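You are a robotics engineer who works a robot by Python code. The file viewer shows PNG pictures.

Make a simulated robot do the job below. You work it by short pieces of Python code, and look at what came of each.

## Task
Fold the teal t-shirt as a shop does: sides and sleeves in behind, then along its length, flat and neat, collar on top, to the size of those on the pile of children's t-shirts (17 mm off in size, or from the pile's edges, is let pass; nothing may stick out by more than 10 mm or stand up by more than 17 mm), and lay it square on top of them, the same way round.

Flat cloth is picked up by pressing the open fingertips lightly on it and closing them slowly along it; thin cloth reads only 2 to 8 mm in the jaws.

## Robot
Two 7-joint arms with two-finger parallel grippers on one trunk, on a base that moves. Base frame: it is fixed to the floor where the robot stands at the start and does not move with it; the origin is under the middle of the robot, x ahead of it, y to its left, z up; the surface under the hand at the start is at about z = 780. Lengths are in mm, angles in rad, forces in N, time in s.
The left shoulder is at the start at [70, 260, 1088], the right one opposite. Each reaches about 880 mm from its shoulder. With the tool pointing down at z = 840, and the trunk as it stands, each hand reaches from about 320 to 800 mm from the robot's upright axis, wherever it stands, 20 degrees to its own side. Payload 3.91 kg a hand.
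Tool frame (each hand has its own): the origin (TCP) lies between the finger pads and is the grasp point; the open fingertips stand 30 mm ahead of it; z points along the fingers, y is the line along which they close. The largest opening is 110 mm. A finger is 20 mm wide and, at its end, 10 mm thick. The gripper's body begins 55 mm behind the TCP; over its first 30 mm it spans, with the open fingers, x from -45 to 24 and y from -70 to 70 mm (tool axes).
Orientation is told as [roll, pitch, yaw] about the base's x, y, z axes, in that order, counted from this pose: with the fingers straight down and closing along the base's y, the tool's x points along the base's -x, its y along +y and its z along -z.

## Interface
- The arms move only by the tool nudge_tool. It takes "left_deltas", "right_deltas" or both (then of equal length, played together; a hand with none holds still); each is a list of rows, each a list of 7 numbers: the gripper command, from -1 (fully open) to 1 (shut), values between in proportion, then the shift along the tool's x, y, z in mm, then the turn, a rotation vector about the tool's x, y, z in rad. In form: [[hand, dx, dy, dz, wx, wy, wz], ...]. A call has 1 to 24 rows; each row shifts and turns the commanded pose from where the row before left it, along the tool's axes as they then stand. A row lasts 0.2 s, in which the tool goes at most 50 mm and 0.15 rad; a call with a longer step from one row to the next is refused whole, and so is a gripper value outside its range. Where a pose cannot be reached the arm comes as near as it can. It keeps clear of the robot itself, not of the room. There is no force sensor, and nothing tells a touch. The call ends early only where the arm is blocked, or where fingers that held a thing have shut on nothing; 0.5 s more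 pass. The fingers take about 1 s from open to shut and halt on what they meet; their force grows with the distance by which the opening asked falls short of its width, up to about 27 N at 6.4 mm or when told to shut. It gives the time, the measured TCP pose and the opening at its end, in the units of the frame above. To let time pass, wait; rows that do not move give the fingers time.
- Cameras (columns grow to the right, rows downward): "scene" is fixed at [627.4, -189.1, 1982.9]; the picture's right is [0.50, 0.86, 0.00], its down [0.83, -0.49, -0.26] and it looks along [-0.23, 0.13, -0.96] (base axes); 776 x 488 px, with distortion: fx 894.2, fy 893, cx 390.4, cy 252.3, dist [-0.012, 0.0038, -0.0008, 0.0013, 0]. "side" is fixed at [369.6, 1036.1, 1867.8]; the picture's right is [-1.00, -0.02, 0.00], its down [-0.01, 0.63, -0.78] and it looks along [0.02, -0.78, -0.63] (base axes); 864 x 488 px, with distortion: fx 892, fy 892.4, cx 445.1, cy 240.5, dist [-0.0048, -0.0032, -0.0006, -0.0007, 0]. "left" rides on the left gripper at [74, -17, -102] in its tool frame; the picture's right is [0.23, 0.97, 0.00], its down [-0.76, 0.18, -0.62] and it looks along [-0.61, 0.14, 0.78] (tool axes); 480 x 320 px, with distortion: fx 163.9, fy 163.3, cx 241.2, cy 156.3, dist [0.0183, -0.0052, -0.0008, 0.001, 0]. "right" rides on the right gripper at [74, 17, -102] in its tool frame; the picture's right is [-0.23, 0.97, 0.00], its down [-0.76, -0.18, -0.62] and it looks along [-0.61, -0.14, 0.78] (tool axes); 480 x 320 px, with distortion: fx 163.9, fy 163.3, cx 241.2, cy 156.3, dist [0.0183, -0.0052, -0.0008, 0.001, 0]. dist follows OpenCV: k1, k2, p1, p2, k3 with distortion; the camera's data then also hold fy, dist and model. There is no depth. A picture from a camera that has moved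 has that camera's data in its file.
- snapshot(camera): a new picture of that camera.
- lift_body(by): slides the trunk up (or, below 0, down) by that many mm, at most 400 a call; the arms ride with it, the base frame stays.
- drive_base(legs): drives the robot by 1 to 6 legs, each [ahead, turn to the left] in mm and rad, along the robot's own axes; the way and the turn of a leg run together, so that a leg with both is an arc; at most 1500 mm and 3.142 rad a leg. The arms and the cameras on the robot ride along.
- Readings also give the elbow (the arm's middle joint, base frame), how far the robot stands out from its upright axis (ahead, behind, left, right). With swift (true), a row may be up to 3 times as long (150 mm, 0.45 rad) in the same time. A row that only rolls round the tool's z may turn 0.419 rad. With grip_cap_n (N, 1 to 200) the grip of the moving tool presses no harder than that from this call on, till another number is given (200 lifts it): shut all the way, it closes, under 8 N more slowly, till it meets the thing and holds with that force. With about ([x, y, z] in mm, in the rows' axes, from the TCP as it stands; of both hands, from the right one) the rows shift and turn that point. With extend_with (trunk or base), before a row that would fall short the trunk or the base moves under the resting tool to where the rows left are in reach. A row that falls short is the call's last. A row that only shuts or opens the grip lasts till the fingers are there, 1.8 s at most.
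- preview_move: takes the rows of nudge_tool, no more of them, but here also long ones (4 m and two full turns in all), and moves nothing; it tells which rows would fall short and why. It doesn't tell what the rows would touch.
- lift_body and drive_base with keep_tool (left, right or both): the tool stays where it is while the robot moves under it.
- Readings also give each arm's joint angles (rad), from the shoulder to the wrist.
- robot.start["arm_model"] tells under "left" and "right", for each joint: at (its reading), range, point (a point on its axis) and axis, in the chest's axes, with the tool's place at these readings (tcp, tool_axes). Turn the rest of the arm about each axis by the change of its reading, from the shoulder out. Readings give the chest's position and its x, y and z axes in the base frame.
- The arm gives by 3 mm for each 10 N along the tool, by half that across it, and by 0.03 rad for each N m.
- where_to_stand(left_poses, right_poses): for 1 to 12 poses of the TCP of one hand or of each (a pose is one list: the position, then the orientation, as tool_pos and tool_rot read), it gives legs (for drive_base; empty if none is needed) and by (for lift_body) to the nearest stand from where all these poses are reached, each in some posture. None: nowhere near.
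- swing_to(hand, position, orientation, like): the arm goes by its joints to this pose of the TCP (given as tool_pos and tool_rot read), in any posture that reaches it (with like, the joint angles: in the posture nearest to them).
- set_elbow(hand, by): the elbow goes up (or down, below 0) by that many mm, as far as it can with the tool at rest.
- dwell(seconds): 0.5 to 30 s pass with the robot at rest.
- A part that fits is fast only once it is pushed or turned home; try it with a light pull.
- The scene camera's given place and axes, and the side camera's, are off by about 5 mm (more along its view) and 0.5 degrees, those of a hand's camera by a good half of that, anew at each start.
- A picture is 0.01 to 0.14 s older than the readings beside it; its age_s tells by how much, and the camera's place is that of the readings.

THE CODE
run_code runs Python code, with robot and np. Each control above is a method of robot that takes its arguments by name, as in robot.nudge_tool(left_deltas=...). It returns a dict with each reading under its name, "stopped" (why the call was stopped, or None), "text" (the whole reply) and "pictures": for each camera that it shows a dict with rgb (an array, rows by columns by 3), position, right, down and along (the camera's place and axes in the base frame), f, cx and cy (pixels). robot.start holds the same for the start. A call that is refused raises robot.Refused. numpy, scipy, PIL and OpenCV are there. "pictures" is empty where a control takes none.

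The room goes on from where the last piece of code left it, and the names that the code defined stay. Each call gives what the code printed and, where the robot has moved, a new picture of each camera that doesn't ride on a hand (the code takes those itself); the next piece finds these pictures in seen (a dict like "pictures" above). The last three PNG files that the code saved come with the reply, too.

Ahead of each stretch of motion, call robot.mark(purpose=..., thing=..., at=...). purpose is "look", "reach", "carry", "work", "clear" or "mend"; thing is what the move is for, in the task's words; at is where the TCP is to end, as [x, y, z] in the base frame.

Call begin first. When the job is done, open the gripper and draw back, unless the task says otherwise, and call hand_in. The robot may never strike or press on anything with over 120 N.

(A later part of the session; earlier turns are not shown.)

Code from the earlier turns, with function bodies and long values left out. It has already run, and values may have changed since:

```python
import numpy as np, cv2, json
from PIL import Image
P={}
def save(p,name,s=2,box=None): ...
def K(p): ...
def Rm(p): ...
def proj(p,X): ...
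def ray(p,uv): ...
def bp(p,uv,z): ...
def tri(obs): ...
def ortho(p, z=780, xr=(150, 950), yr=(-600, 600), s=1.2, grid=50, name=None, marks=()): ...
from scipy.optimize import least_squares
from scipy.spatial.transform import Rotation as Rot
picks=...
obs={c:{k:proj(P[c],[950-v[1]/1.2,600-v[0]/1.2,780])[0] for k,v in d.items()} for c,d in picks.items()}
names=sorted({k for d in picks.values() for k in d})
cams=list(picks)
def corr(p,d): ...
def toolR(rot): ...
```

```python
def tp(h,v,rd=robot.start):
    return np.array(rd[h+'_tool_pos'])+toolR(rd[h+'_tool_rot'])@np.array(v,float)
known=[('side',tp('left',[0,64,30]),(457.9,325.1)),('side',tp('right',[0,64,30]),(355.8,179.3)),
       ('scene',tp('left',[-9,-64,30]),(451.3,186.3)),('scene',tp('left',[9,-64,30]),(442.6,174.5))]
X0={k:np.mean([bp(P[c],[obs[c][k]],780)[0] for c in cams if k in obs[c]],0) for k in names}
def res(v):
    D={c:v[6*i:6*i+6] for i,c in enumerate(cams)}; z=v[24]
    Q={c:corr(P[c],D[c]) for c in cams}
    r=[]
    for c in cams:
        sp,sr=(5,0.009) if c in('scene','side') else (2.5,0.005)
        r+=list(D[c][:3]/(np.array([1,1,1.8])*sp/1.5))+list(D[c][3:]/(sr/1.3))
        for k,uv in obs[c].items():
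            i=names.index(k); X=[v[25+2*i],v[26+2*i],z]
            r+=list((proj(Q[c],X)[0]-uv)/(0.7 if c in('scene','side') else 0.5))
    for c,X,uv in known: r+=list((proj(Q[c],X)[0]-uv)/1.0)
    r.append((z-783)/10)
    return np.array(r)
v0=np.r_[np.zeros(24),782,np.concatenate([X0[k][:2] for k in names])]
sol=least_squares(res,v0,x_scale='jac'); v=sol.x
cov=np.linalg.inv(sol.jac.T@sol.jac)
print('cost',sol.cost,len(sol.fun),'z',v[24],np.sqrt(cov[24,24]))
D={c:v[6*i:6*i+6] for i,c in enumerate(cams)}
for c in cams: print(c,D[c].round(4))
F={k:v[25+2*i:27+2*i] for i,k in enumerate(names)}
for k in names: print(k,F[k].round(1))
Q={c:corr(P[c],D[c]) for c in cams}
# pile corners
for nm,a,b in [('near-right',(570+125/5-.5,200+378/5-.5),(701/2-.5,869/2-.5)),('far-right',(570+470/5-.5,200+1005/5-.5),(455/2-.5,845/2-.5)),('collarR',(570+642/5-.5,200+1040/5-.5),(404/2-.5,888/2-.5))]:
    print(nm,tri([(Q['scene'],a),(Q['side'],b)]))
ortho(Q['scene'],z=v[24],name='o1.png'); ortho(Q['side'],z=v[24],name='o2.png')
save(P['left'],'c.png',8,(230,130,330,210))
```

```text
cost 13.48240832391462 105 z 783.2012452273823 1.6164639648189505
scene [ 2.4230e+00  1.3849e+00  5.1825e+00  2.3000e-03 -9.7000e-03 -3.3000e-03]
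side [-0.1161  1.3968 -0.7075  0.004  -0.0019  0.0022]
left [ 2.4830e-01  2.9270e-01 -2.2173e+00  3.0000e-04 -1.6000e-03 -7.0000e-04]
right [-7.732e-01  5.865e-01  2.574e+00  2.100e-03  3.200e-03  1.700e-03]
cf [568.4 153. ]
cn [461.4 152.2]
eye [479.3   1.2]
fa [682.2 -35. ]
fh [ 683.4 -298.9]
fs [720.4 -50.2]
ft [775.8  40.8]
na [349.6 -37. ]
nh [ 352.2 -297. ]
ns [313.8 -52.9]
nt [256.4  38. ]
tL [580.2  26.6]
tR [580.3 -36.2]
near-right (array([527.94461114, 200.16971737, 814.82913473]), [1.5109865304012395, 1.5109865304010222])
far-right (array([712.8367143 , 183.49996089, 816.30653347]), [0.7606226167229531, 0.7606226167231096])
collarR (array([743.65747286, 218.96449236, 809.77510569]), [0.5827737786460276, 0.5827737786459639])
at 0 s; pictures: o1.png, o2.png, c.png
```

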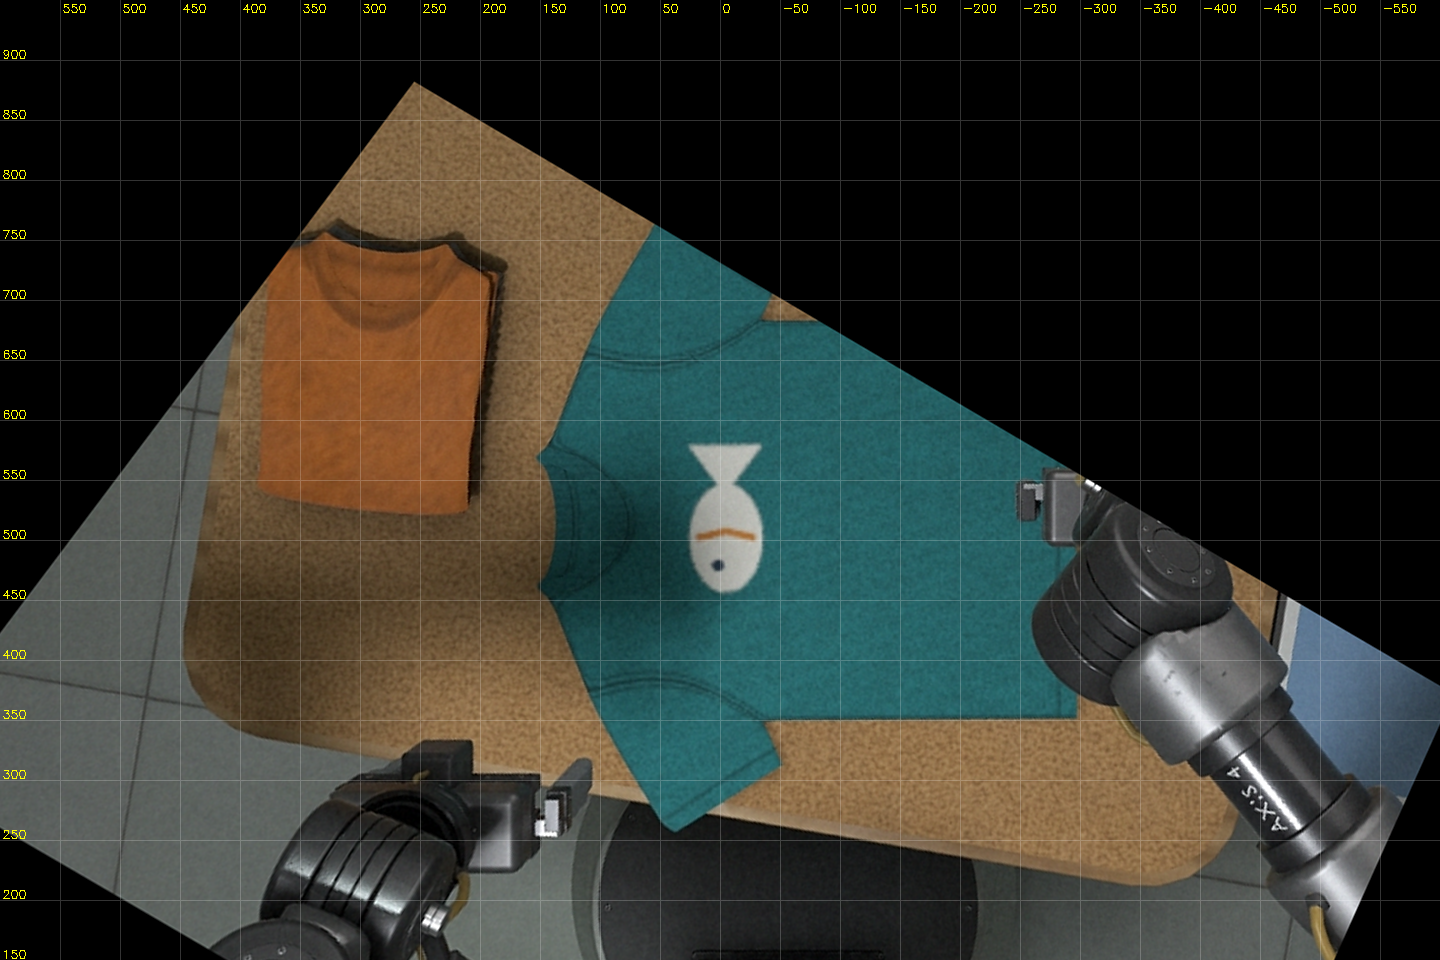

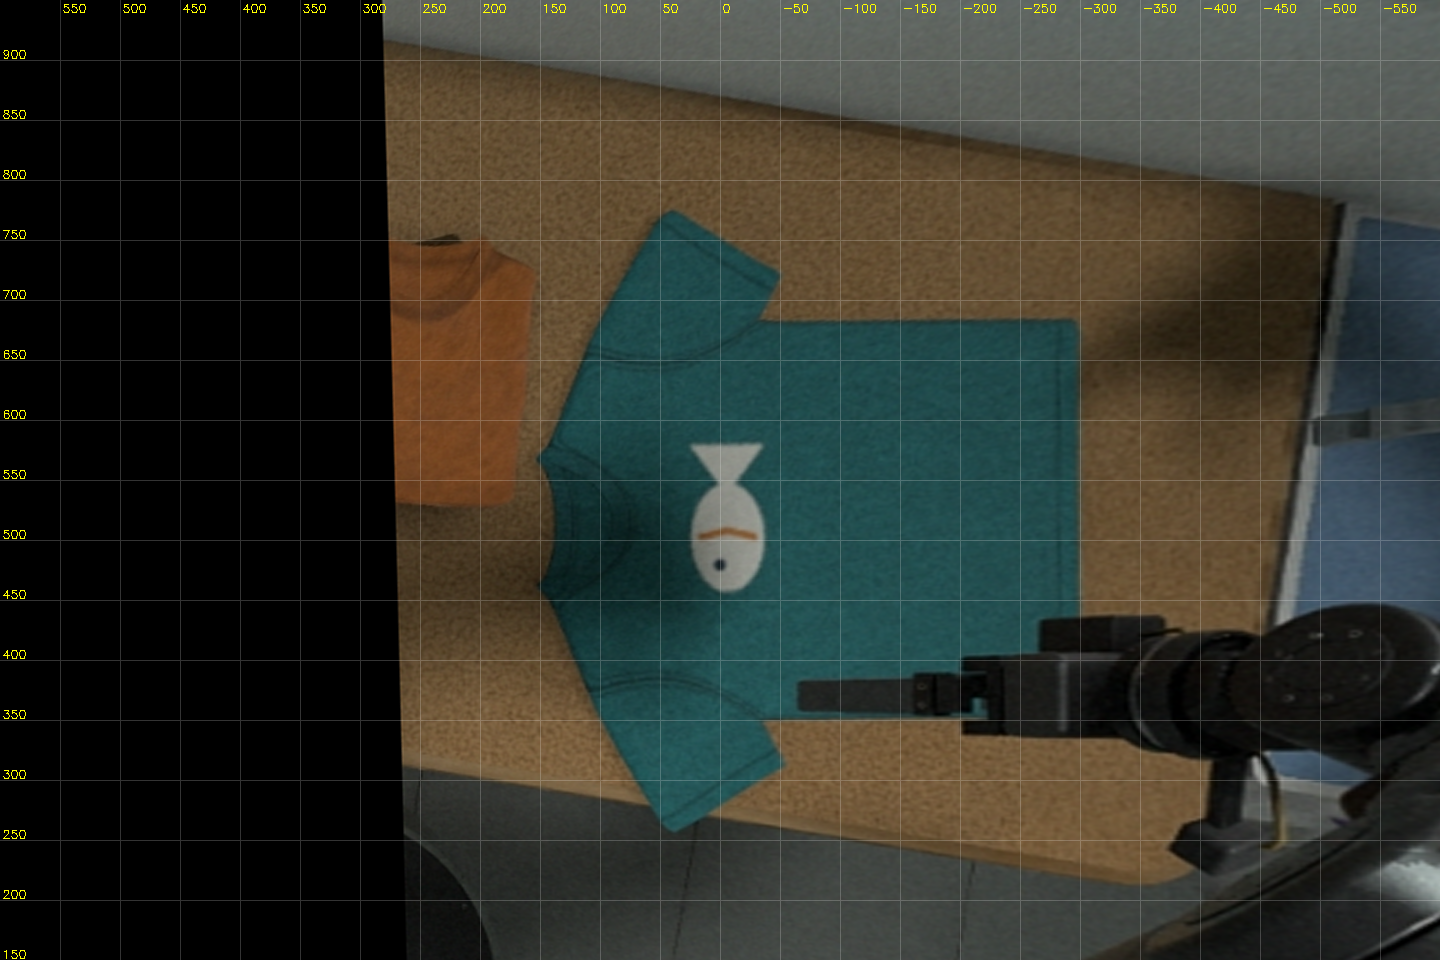

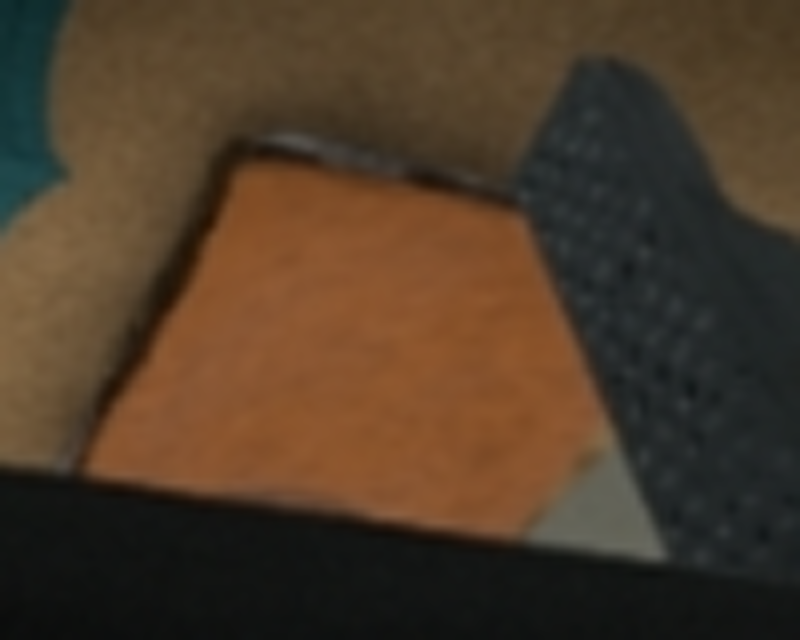

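```python
ortho(Q['scene'],z=814,xr=(480,800),yr=(130,450),s=3,grid=20,name='o1.png'); ortho(Q['side'],z=814,xr=(480,800),yr=(130,450),s=3,grid=20,name='o2.png')
a=P['scene']['rgb'][230:370,410:610].astype(float); a=np.clip((a/255)**0.6*300,0,255); save(a,'c.png',6)
# wall, sill
for nm,uv in [('sill near corner top',(318/2,345/2)),('sill far',(598/2,0)),('sill wall',(240/2,340/2))]:
    for z in (1000,1050,1100,1150,1200,1250): print(nm,z,bp(Q['side'],[uv],z)[0].round())
```

```text
sill near corner top 1000 [ 882. -198. 1000.]
sill near corner top 1050 [ 852. -127. 1050.]
sill near corner top 1100 [ 823.  -56. 1100.]
sill near corner top 1150 [ 793.   15. 1150.]
sill near corner top 1200 [ 764.   87. 1200.]
sill near corner top 1250 [ 734.  158. 1250.]
sill far 1000 [ 748. -896. 1000.]
sill far 1050 [ 727. -785. 1050.]
sill far 1100 [ 705. -673. 1100.]
sill far 1150 [ 683. -562. 1150.]
sill far 1200 [ 661. -450. 1200.]
sill far 1250 [ 639. -339. 1250.]
sill wall 1000 [ 950. -204. 1000.]
sill wall 1050 [ 916. -132. 1050.]
sill wall 1100 [ 883.  -61. 1100.]
sill wall 1150 [ 850.   11. 1150.]
sill wall 1200 [ 816.   82. 1200.]
sill wall 1250 [ 783.  154. 1250.]
at 0 s; pictures: o1.png, o2.png, c.png
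```

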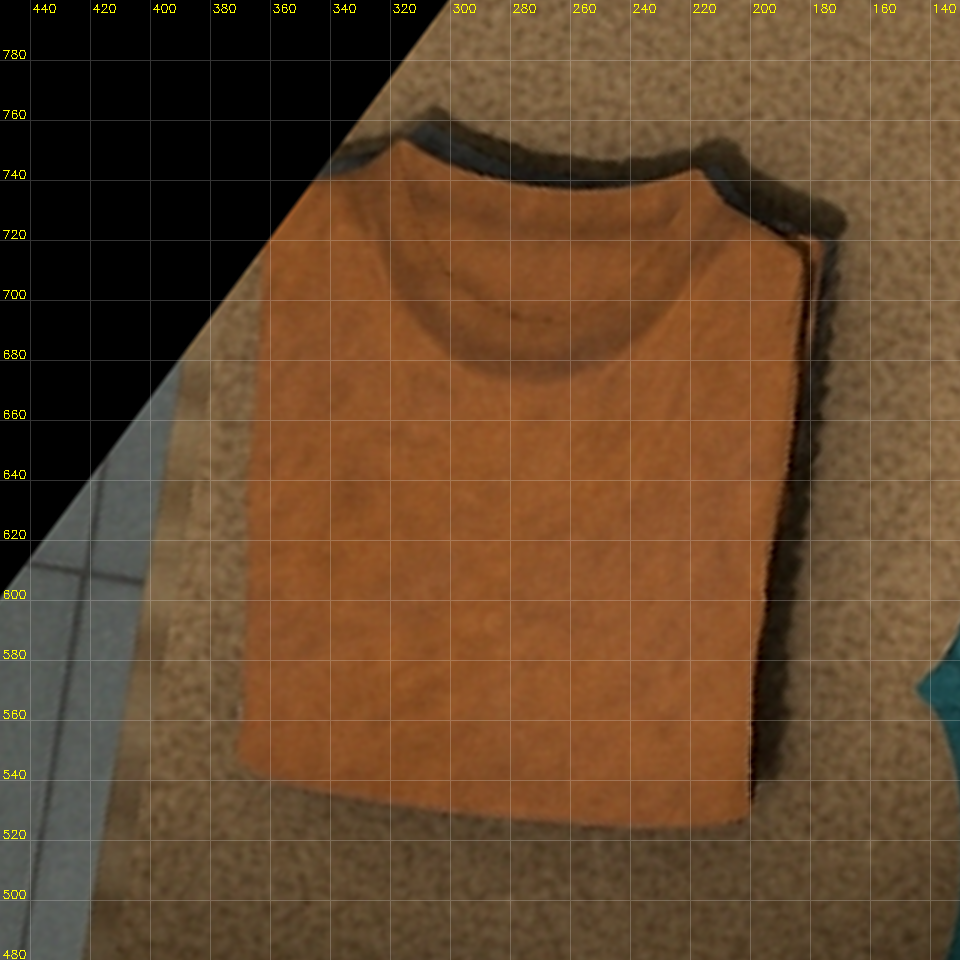

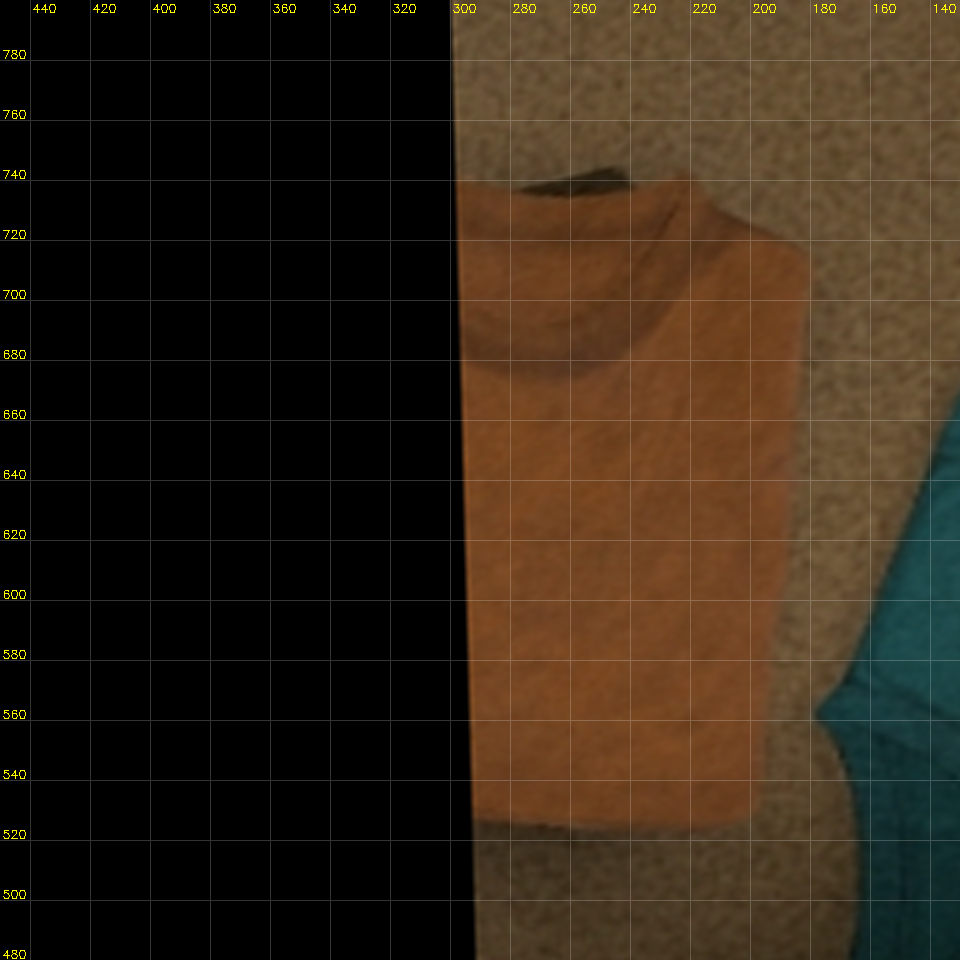

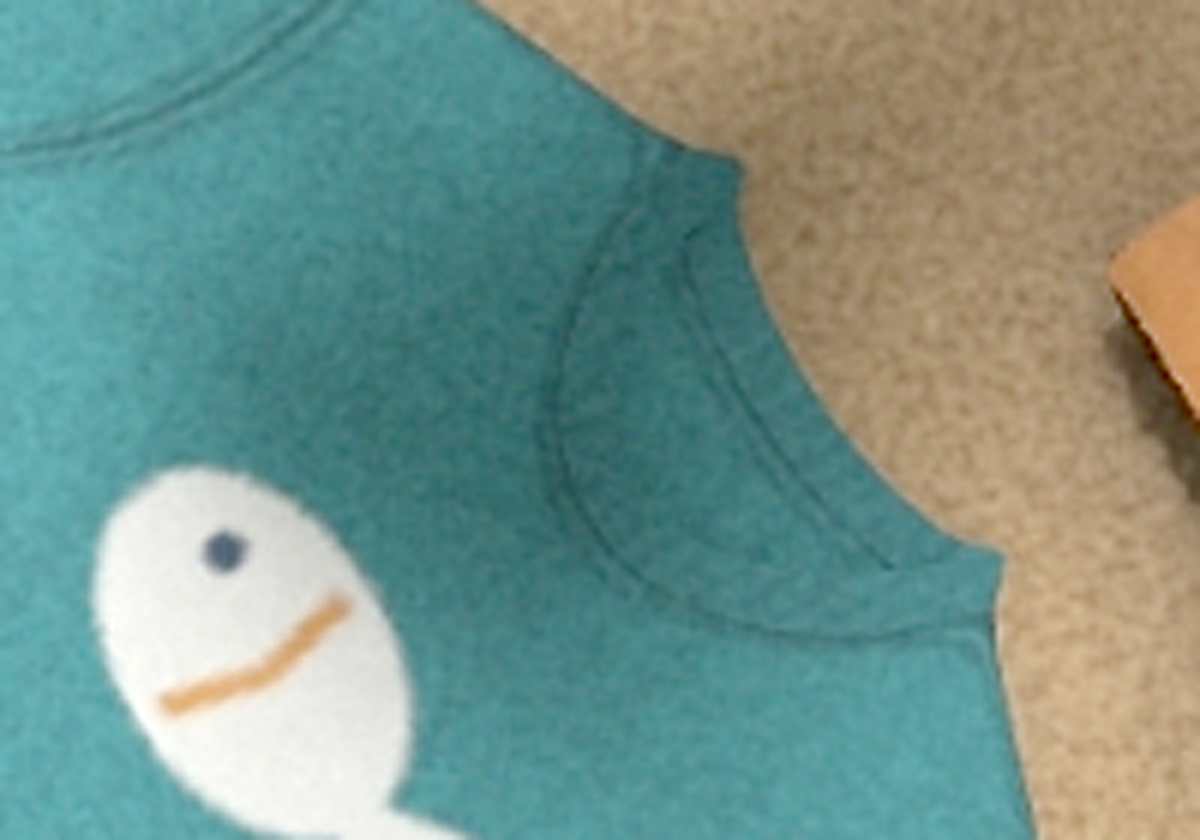

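```python
ZT=781.0
R0=np.diag([-1.,1,-1])
def RR(yaw=0,lean=(0,0)):
    """tool down, turned by yaw (deg); lean = (toward +x, toward +y) of the gripper body, deg"""
    lx,ly=np.radians(lean)
    return Rot.from_rotvec([-ly,lx,0]).as_matrix()@Rot.from_euler('z',yaw,degrees=True).as_matrix()@R0
def pose(tip,yaw=0,lean=(0,0),gap=0):
    R=RR(yaw,lean); return (np.array(tip,float)-30*R[:,2],R,float(gap))
def tipof(ps): return ps[0]+30*ps[1][:,2]
CMD={h:(np.array(robot.start[h+'_tool_pos']),toolR(robot.start[h+'_tool_rot']),110.) for h in('left','right')}
LAST=robot.start
def g2c(g): return float(np.clip(1-2*g/110,-1,1))
def rows_of(start,seq):
    rows=[];p,R,_=start
    for q,S,g in seq:
        rows.append([g2c(g)]+list(map(float,R.T@(q-p)))+list(map(float,Rot.from_matrix(R.T@S).as_rotvec())))
        p,R=q,S
    return rows
def interp(a,b,t):
    R=a[1]@Rot.from_rotvec(t*Rot.from_matrix(a[1].T@b[1]).as_rotvec()).as_matrix()
    tip=tipof(a)*(1-t)+tipof(b)*t
    return (tip-30*R[:,2],R,a[2]*(1-t)+b[2]*t)
def ease(n,k=0.6):
    t=np.arange(1,n+1)/n; return (1-k)*t+k*(3*t*t-2*t**3)
def line(a,b,n,k=0.6): return [interp(a,b,t) for t in ease(n,k)]
def preview(L=None,R=None,**kw):
    a={}
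    if L: a['left_deltas']=rows_of(CMD['left'],L)
    if R: a['right_deltas']=rows_of(CMD['right'],R)
    r=robot.preview_move(**a,**kw); print(r['text']); return r
def meas(h,r=None):
    r=r or LAST; return (np.array(r[h+'_tool_pos']),toolR(r[h+'_tool_rot']),r[h+'_finger_gap'])
def report(r=None):
    r=r or LAST
    for h in('left','right'):
        m=meas(h,r); c=CMD[h]
        print(h,'tip',tipof(m).round(1),'err',(m[0]-c[0]).round(1),'rot err',Rot.from_matrix(m[1]@c[1].T).as_rotvec().round(3),'gap',m[2],'q',r[h+'_joint angles'],'elbow',r[h+'_elbow'])
    print('t',r['time_s'],'stopped',r['stopped'],'chest',r['chest position'])
def go(L=None,R=None,**kw):
    global LAST
    n=len(L or R)
    if L and R: assert len(L)==len(R)
    for h,s in(('left',L),('right',R)):
        if s:
            rw=np.array(rows_of(CMD[h],s))
            assert np.linalg.norm(rw[:,1:4],axis=1).max()<=50 and (np.linalg.norm(rw[:,4:],axis=1).max()<=0.15 or kw.get('swift')),(h,np.linalg.norm(rw[:,1:4],axis=1).max(),np.linalg.norm(rw[:,4:],axis=1).max())
    for i in range(0,n,24):
        a={}
        if L: a['left_deltas']=rows_of(CMD['left'],L[i:i+24])
        if R: a['right_deltas']=rows_of(CMD['right'],R[i:i+24])
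        r=robot.nudge_tool(**a,**kw); LAST=r
        if L: CMD['left']=L[i:i+24][-1]
        if R: CMD['right']=R[i:i+24][-1]
        if r['stopped']:
            print('STOPPED',r['text']); break
    report(r); return r
def snap(c):
    p=robot.snapshot(camera=c)['pictures'][c]; return corr(p,D[c])
def laypath(L,hs,drag=15,k=0.25):
    out=[]
    for h in hs:
        if h>=L: out.append((0,h)); continue
        a=5
        for _ in range(30):
            s=min(L,np.sqrt(h*h+2*a*h)); a=5+k*(L-s)
        d=a*np.arcsinh(s/a)
        out.append((L-s+d+drag*(1-h/L),h))
    return out
def both(x,h,lean=0,gap=0,dy=0):
    return pose([x,118+dy,ZT+h],90,(lean,0),gap),pose([x,-285+dy,ZT+h],90,(lean,0),gap)
way=[both(426,20,0,40),both(426,0,0,0),both(410,170),both(350,290),both(300,365)]+[both(300+x,h,20*(1-h/350)) for x,h in laypath(345,[320,250,175,100,40,5])]
r=preview([w[0] for w in way],[w[1] for w in way])
print(r.keys())
```

```text
left hand would fall short: row 10, 11 (row 10: joint 3 at its end (1 is at the shoulder); short by 50.0 mm and 0.052 rad; another posture of the arm reaches the last pose; with extend_with the robot looks for a place from which the rows are in reach)
right hand would fall short: row 10, 11 (row 10: joint 3, 5 at its end (1 is at the shoulder); short by 46.0 mm and 0.035 rad; another posture of the arm reaches the last pose; with extend_with the robot looks for a place from which the rows are in reach)
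dict_keys(['stopped', 'text', 'left hand would fall short', 'right hand would fall short', 'pictures'])
at 0 s; pictures: scene, side
```

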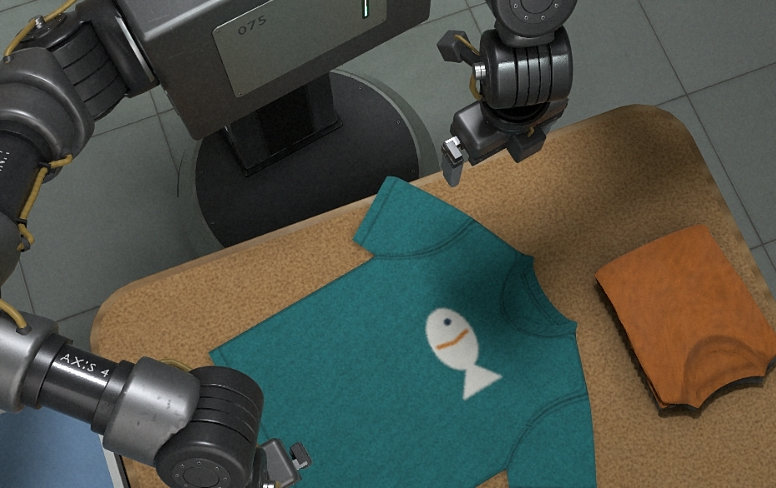

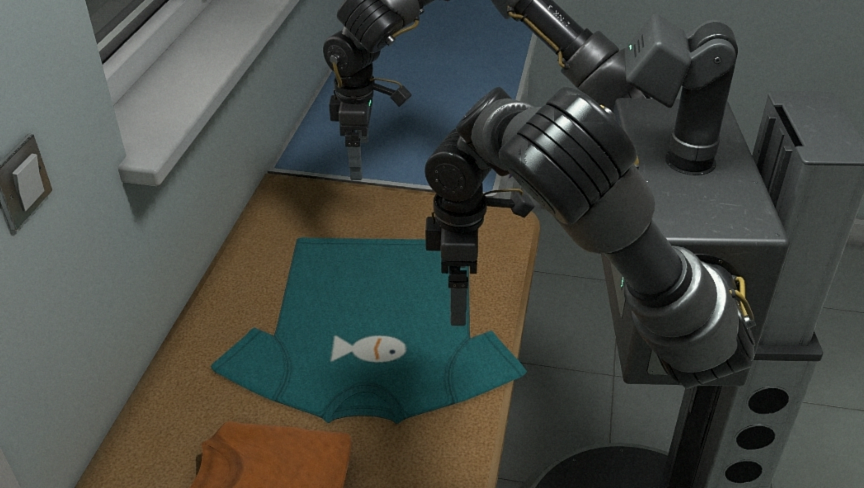

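```python
AM=robot.start['arm_model']
def fk(h,q,chest=(0.2,-0.1,1088.2),head=0,pts=False):
    m=AM[h]; R=np.eye(3); t=np.zeros(3); J=[]
    for i in range(7):
        a=np.array(m['axis'][i]); a=a/np.linalg.norm(a); p=np.array(m['point'][i])
        J.append((R@p+t,R@a))
        Ri=Rot.from_rotvec(a*(q[i]-m['at'][i])).as_matrix()
        t=t+R@(p-Ri@p); R=R@Ri
    B=Rot.from_euler('z',head).as_matrix(); c=np.array(chest)
    P_=B@(R@np.array(m['tcp'])+t)+c; RT=B@R@np.array(m['tool_axes']).T
    J=[(B@p+c,B@a) for p,a in J]
    return P_,RT,J
def ik(h,ps,q0,chest=(0.2,-0.1,1088.2),head=0,it=120):
    q=np.array(q0,float); lo,hi=np.array(AM[h]['range']).T; lo=lo+0.03; hi=hi-0.03
    for _ in range(it):
        p,R,J=fk(h,q,chest,head)
        e=np.r_[(ps[0]-p)/300,Rot.from_matrix(ps[1]@R.T).as_rotvec()]
        if np.linalg.norm(e)<5e-4: break
        Jm=np.array([np.r_[np.cross(a,p-o)/300,a] for o,a in J]).T
        w=np.ones(7)
        for _ in range(4):
            Jw=Jm*w; dq=w*(Jw.T@np.linalg.solve(Jw@Jw.T+2e-3*np.eye(6),e))
            bad=((q<=lo+1e-6)&(dq<0))|((q>=hi-1e-6)&(dq>0))
            if not bad.any(): break
            w[bad]=0
        q=np.clip(q+dq*min(1,0.25/max(1e-9,abs(dq).max())),lo,hi)
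    p,R,J=fk(h,q,chest,head)
    return q,np.linalg.norm(ps[0]-p),np.linalg.norm(Rot.from_matrix(ps[1]@R.T).as_rotvec()),J
def track(h,seq,q0=None,start=None,**kw):
    q=np.array(q0 if q0 is not None else LAST[h+'_joint angles']); a=start or CMD[h]
    for b in seq:
        for t in (0.33,0.66,1): q,e,er,J=ik(h,interp(a,b,t),q,**kw)
        print(h[0],tipof(b).round(),q.round(2),'err %.0f %.2f'%(e,er),'elb',J[3][0].round()); a=b
    return q
for lean in (0,10):
    way=[both(426,20,0,40),both(410,170),both(300,365),both(520,175),both(640,5,lean),both(660,5,lean)]
    track('left',[w[0] for w in way]); track('right',[w[1] for w in way])
print('trunk +100')
way=[both(426,20,0,40),both(410,170),both(300,365),both(520,175),both(640,5,0),both(660,5,10),both(660,5,20)]
track('left',[w[0] for w in way],chest=(0,0,1188)); track('right',[w[1] for w in way],chest=(0,0,1188))
```

```text
l [426. 118. 801.] [ 2.08  0.16 -2.28  2.13 -0.8   0.14 -1.3 ] err 0 0.00 elb [ 410.  296. 1254.]
l [410. 118. 951.] [ 2.42  0.25 -2.13  2.17 -0.85  0.51 -1.26] err 0 0.00 elb [ 330.  327. 1357.]
l [ 300.  118. 1146.] [ 2.88  0.36 -1.9   2.13 -0.92  1.1  -1.19] err 0 0.00 elb [ 175.  367. 1437.]
l [520. 118. 956.] [ 2.34  0.15 -2.29  1.75 -0.87  0.65 -1.59] err 0 0.00 elb [ 355.  293. 1337.]
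l [640. 118. 786.] [ 1.9  -0.03 -2.51  1.18 -0.75  0.63 -1.82] err 0 0.00 elb [ 435.  230. 1187.]
l [660. 118. 786.] [ 1.86 -0.07 -2.54  1.04 -0.77  0.71 -1.88] err 0 0.00 elb [ 438.  218. 1172.]
r [ 426. -285.  801.] [ 2.1   0.64 -2.36  2.22 -0.96  0.07  1.44] err 0 0.00 elb [ 355. -468. 1228.]
r [ 410. -285.  951.] [ 2.48  0.67 -2.27  2.27 -1.09  0.48  1.47] err 0 0.00 elb [ 277. -478. 1321.]
r [ 300. -285. 1146.] [ 2.94  0.71 -2.    2.23 -1.44  1.1   1.36] err 3 0.00 elb [ 145. -486. 1385.]
r [ 520. -285.  956.] [ 2.3   0.55 -2.23  1.81 -1.2   0.54  1.15] err 0 0.00 elb [ 332. -438. 1298.]
r [ 640. -285.  786.] [ 1.86  0.34 -2.36  1.23 -0.99  0.48  0.92] err 0 0.00 elb [ 425. -366. 1173.]
r [ 660. -285.  786.] [ 1.84  0.28 -2.39  1.09 -0.99  0.56  0.87] err 0 0.00 elb [ 432. -346. 1164.]
l [426. 118. 801.] [ 2.08  0.16 -2.28  2.13 -0.8   0.14 -1.3 ] err 0 0.00 elb [ 410.  296. 1254.]
l [410. 118. 951.] [ 2.42  0.25 -2.13  2.17 -0.85  0.51 -1.26] err 0 0.00 elb [ 330.  327. 1357.]
l [ 300.  118. 1146.] [ 2.88  0.36 -1.9   2.13 -0.92  1.1  -1.19] err 0 0.00 elb [ 175.  367. 1437.]
l [520. 118. 956.] [ 2.34  0.15 -2.29  1.75 -0.87  0.65 -1.59] err 0 0.00 elb [ 355.  293. 1337.]
l [640. 118. 786.] [ 1.77 -0.14 -2.54  0.79 -1.01  0.95 -2.12] err 0 0.00 elb [ 440.  191. 1137.]
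l [660. 118. 786.] [ 1.73 -0.16 -2.54  0.68 -1.05  0.99 -2.18] err 12 0.03 elb [ 440.  183. 1124.]
r [ 426. -285.  801.] [ 2.1   0.64 -2.36  2.22 -0.96  0.07  1.44] err 0 0.00 elb [ 355. -468. 1228.]
r [ 410. -285.  951.] [ 2.48  0.67 -2.27  2.27 -1.09  0.48  1.47] err 0 0.00 elb [ 277. -478. 1321.]
r [ 300. -285. 1146.] [ 2.94  0.71 -2.    2.23 -1.44  1.1   1.36] err 3 0.00 elb [ 145. -486. 1385.]
r [ 520. -285.  956.] [ 2.3   0.55 -2.23  1.81 -1.2   0.54  1.15] err 0 0.00 elb [ 332. -438. 1298.]
r [ 640. -285.  786.] [ 1.8   0.18 -2.51  0.91 -1.08  0.83  0.75] err 0 0.00 elb [ 442. -308. 1149.]
r [ 660. -285.  786.] [ 1.68  0.07 -2.54  0.54 -1.28  0.94  0.48] err 2 0.01 elb [ 449. -268. 1104.]
trunk +100
l [426. 118. 801.] [ 1.84  0.11 -2.37  2.02 -0.77 -0.05 -1.37] err 0 0.00 elb [ 441.  279. 1267.]
l [410. 118. 951.] [ 2.19  0.19 -2.21  2.2  -0.83  0.23 -1.24] err 0 0.00 elb [ 386.  307. 1392.]
l [ 300.  118. 1146.] [ 2.7   0.35 -1.89  2.37 -0.8   0.79 -0.97] err 0 0.00 elb [ 236.  363. 1514.]
l [520. 118. 956.] [ 2.14  0.15 -2.29  1.79 -0.85  0.42 -1.56] err 0 0.00 elb [ 399.  294. 1373.]
l [640. 118. 786.] [ 1.68 -0.06 -2.52  1.04 -0.73  0.54 -1.86] err 0 0.00 elb [ 447.  221. 1206.]
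l [660. 118. 786.] [ 1.56 -0.15 -2.54  0.63 -0.92  0.88 -2.11] err 20 0.05 elb [ 441.  186. 1158.]
l [660. 118. 786.] [ 1.56 -0.15 -2.54  0.62 -0.92  1.05 -2.09] err 56 0.14 elb [ 441.  187. 1158.]
r [ 426. -285.  801.] [ 1.85  0.59 -2.44  2.11 -0.84 -0.13  1.37] err 0 0.00 elb [ 390. -453. 1256.]
r [ 410. -285.  951.] [ 2.25  0.65 -2.37  2.31 -0.98  0.18  1.49] err 0 0.00 elb [ 328. -472. 1370.]
r [ 300. -285. 1146.] [ 2.94  0.73 -2.25  2.48 -1.03  0.85  1.64] err 2 0.00 elb [ 149. -496. 1475.]
r [ 520. -285.  956.] [ 2.2   0.51 -2.43  1.87 -0.92  0.37  1.25] err 0 0.00 elb [ 360. -427. 1368.]
r [ 640. -285.  786.] [ 1.71  0.27 -2.52  1.14 -0.74  0.46  1.01] err 0 0.00 elb [ 439. -344. 1214.]
r [ 660. -285.  786.] [ 1.46  0.03 -2.54  0.34 -1.18  0.92  0.49] err 8 0.02 elb [ 443. -252. 1121.]
r [ 660. -285.  786.] [ 1.46  0.01 -2.54  0.34 -1.29  1.04  0.43] err 48 0.12 elb [ 443. -246. 1120.]
at 0 s; pictures: none, as the robot has not moved
```

```python
Lg=pose([426,117,ZT+16],90,(0,0),42); Rg=pose([427,-284,ZT+16],90,(0,0),42)
def approach(a,b,n,zlag=1.5):
    out=[]
    for t in ease(n,0.5):
        p=interp(a,b,t); tip=tipof(p); tz=t**zlag if tipof(b)[2]<tipof(a)[2] else t
        tip[2]=tipof(a)[2]*(1-tz)+tipof(b)[2]*tz
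        out.append((tip-30*p[1][:,2],p[1],p[2]))
    return out
L=approach(CMD['left'],Lg,14,1.2); R_=approach(CMD['right'],Rg,14,1.2)
robot.mark(purpose='reach',thing='teal t-shirt, shoulder and hem on the near fold line',at=list(Lg[0]))
go(L,R_)
H1={c:snap(c) for c in('left','right')}
save(H1['left'],'left.png',2); save(H1['right'],'right.png',2)
```

```text
left tip [426.2 116.6 796.6] err [ 0.3 -0.3 -0.4] rot err [-0.002  0.003  0.001] gap 42.0 q [2.028, 0.183, -2.222, 2.119, -0.873, 0.124, -1.311] elbow [416.0, 305.0, 1237.0]
right tip [ 426.  -283.8  797.4] err [-0.9  0.2  0.4] rot err [-0.     0.005  0.003] gap 42.0 q [1.969, 0.709, -2.159, 2.215, -1.14, 0.059, 1.426] elbow [357.0, -487.0, 1190.0]
t 3.5 stopped None chest [0.1, -0.2, 1088.1]
at 3 s; pictures: scene, side, left.png, right.png
```

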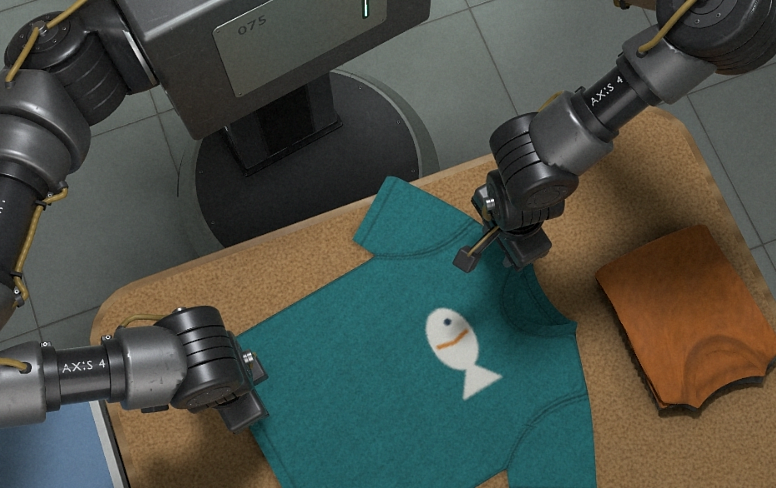

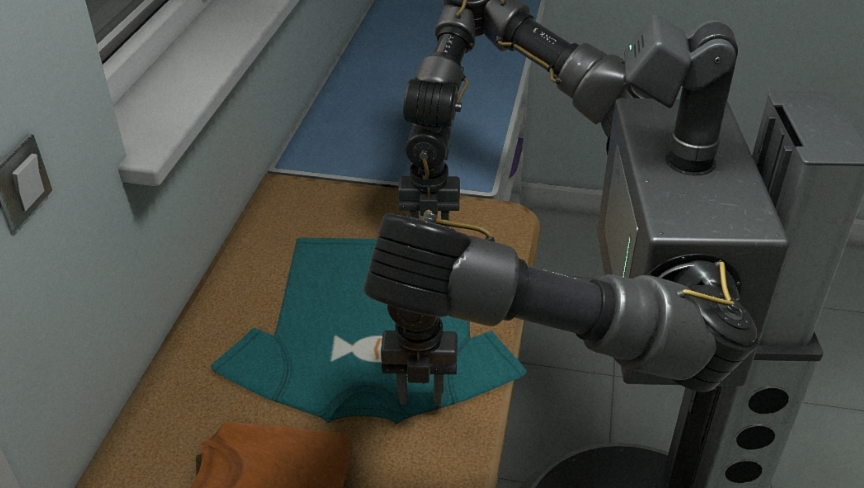

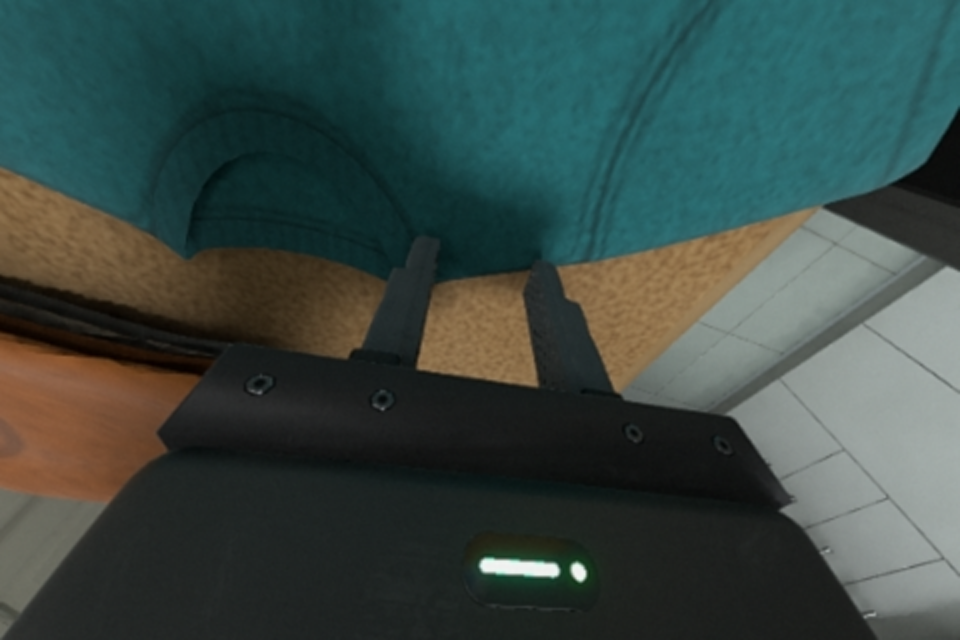

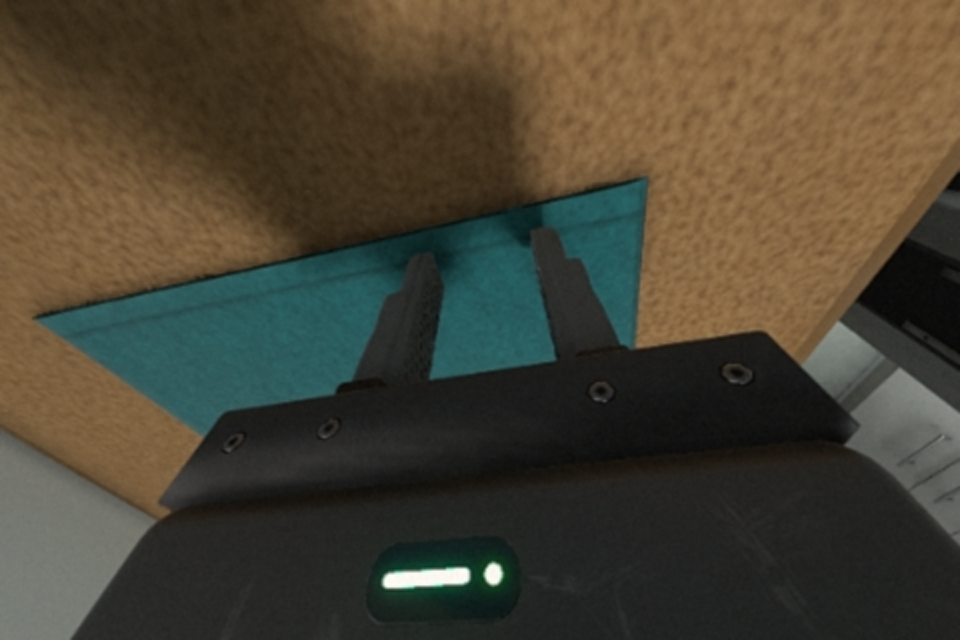

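```python
print('nh',tri([(H1['right'],(647.5/2-.5,177/2-.5)),(Q['scene'],obs['scene']['nh'])]))
print('fh',tri([(H1['right'],(35/2-.5,319/2-.5)),(Q['right'],obs['right']['fh']),(Q['side'],obs['side']['fh'])]))
print('cf',tri([(H1['left'],(188/2-.5,260/2-.5)),(Q['scene'],obs['scene']['cf']),(Q['side'],obs['side']['cf']),(Q['left'],obs['left']['cf'])]))
for z in (780,783,786):
    print(z,bp(H1['right'],[(647.5/2-.5,177/2-.5),(35/2-.5,319/2-.5)],z).round(1).tolist(),bp(H1['left'],[(188/2-.5,260/2-.5)],z).round(1))
def bright(p,g=0.6,k=300):
    q=dict(p); q['rgb']=np.clip((p['rgb']/255.)**g*k,0,255).astype(np.uint8); return q
save(bright(H1['left']),'a.png',5,(0,30,240,200)); save(bright(H1['right']),'b.png',5,(120,70,340,190))
ortho(bright(H1['left']),z=783,xr=(240,680),yr=(-20,260),s=2.5,grid=20,name='o1.png')
```

```text
nh (array([ 350.43284975, -297.65248283,  777.56121178]), [0.5126248925812105, 0.5126248925811592])
fh (array([ 683.18361268, -297.948601  ,  783.24141819]), [1.097177389679811, 1.3218448024210794, 0.5507070881440096])
cf (array([567.73467503, 153.68881315, 783.35997997]), [1.9603350910060409, 1.714442740357071, 0.4706529909837451, 0.8663043885424592])
780 [[350.9, -298.7, 780.0], [689.9, -295.4, 780.0]] [[569.9 158.2 780. ]]
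783 [[352.1, -299.9, 783.0], [684.2, -296.7, 783.0]] [[567.4 155.9 783. ]]
786 [[353.3, -301.1, 786.0], [678.5, -297.9, 786.0]] [[564.9 153.6 786. ]]
at 3 s; pictures: a.png, b.png, o1.png
```

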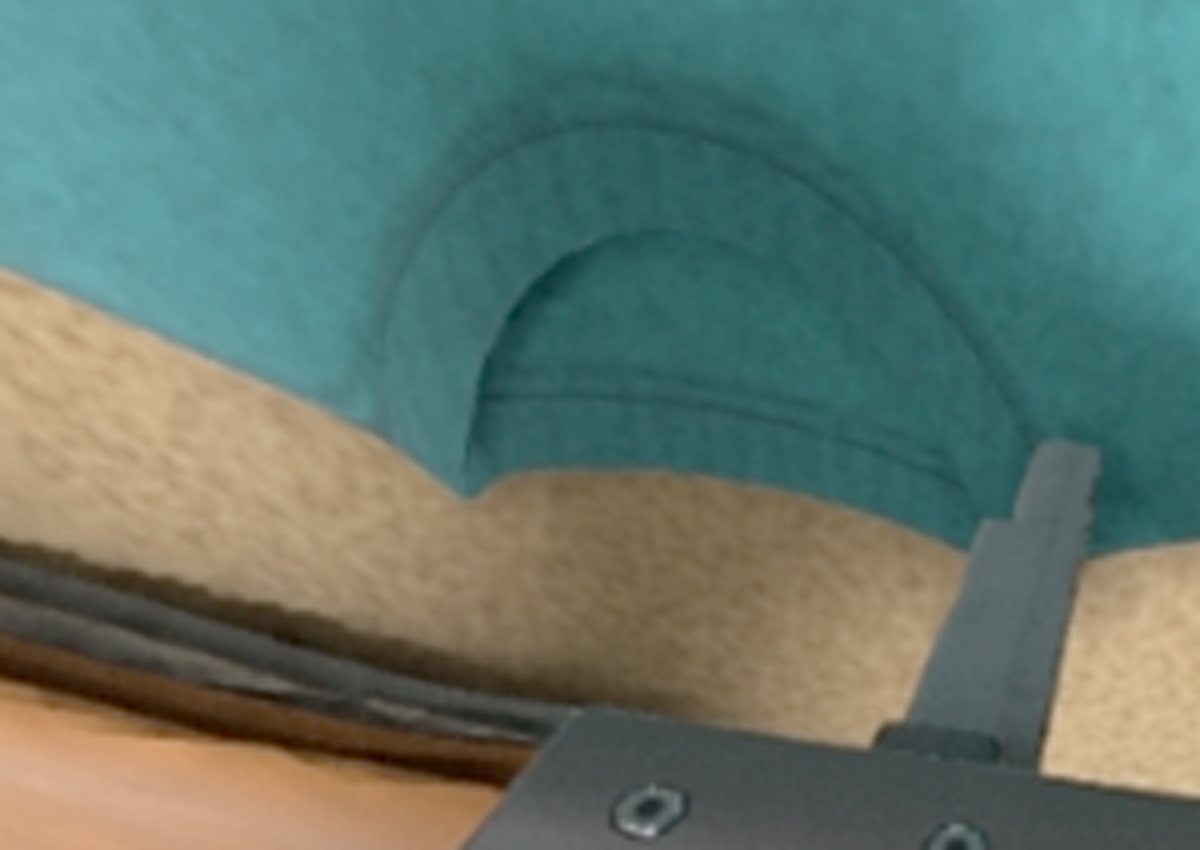

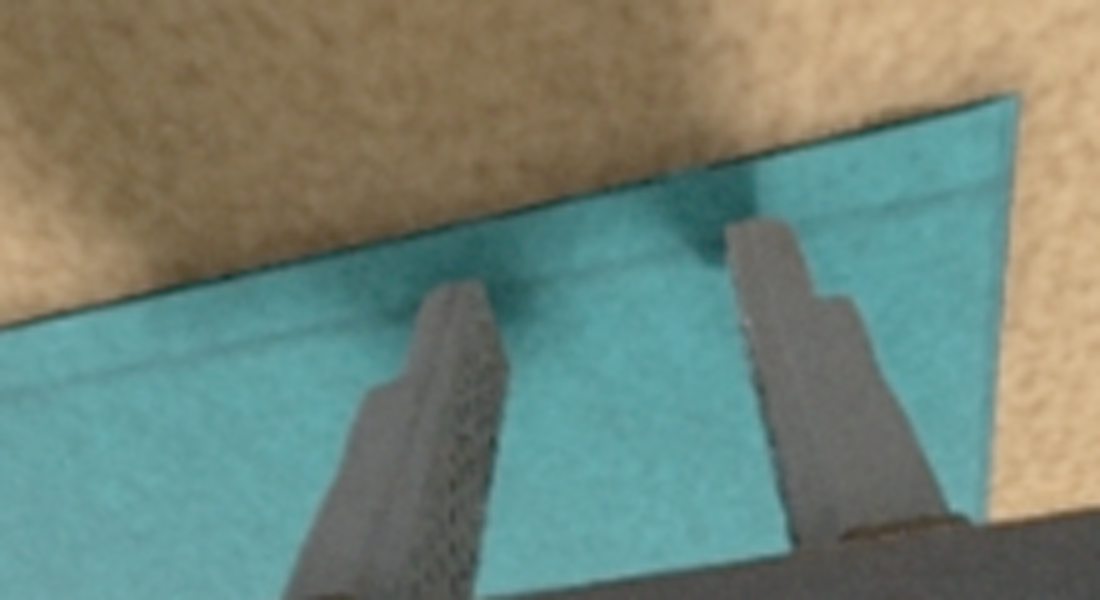

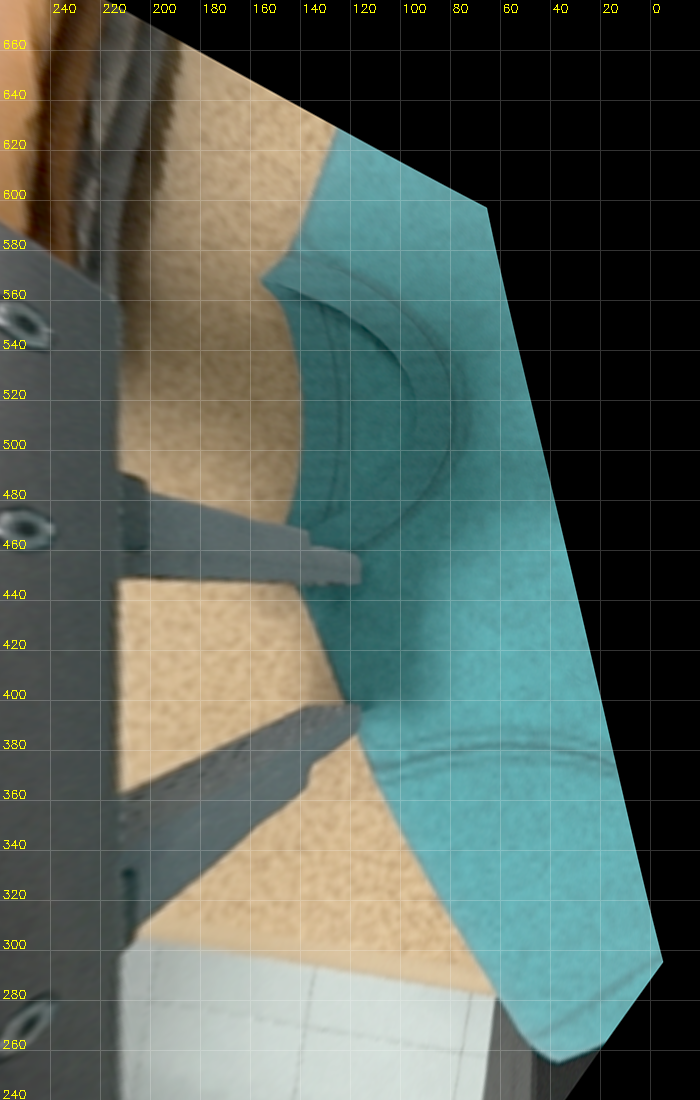

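```python
Lg=pose([426,114,779.5],90,(0,0),42); Rg=pose([427.5,-285,779.5],90,(0,0),42)
robot.mark(purpose='reach',thing='teal t-shirt, shoulder and hem on the near fold line',at=list(Lg[0]))
go(line(CMD['left'],Lg,4,1),line(CMD['right'],Rg,4,1))
H2={c:snap(c) for c in('left','right')}
save(bright(H2['left']),'a.png',5,(140,60,340,190)); save(bright(H2['right']),'b.png',5,(140,60,340,190))
```

```text
left tip [426.5 113.9 782.2] err [0.5 0.  2.7] rot err [-0.002 -0.     0.   ] gap 42.0 q [1.991, 0.168, -2.232, 2.101, -0.871, 0.091, -1.316] elbow [422.0, 299.0, 1225.0]
right tip [ 427.2 -284.7  782.5] err [-0.2  0.4  3. ] rot err [-0.002  0.002  0.002] gap 42.0 q [1.929, 0.705, -2.166, 2.196, -1.127, 0.021, 1.41] elbow [362.0, -486.0, 1179.0]
t 4.5 stopped None chest [-0.8, 0.2, 1088.4]
at 4 s; pictures: scene, side, a.png, b.png
```

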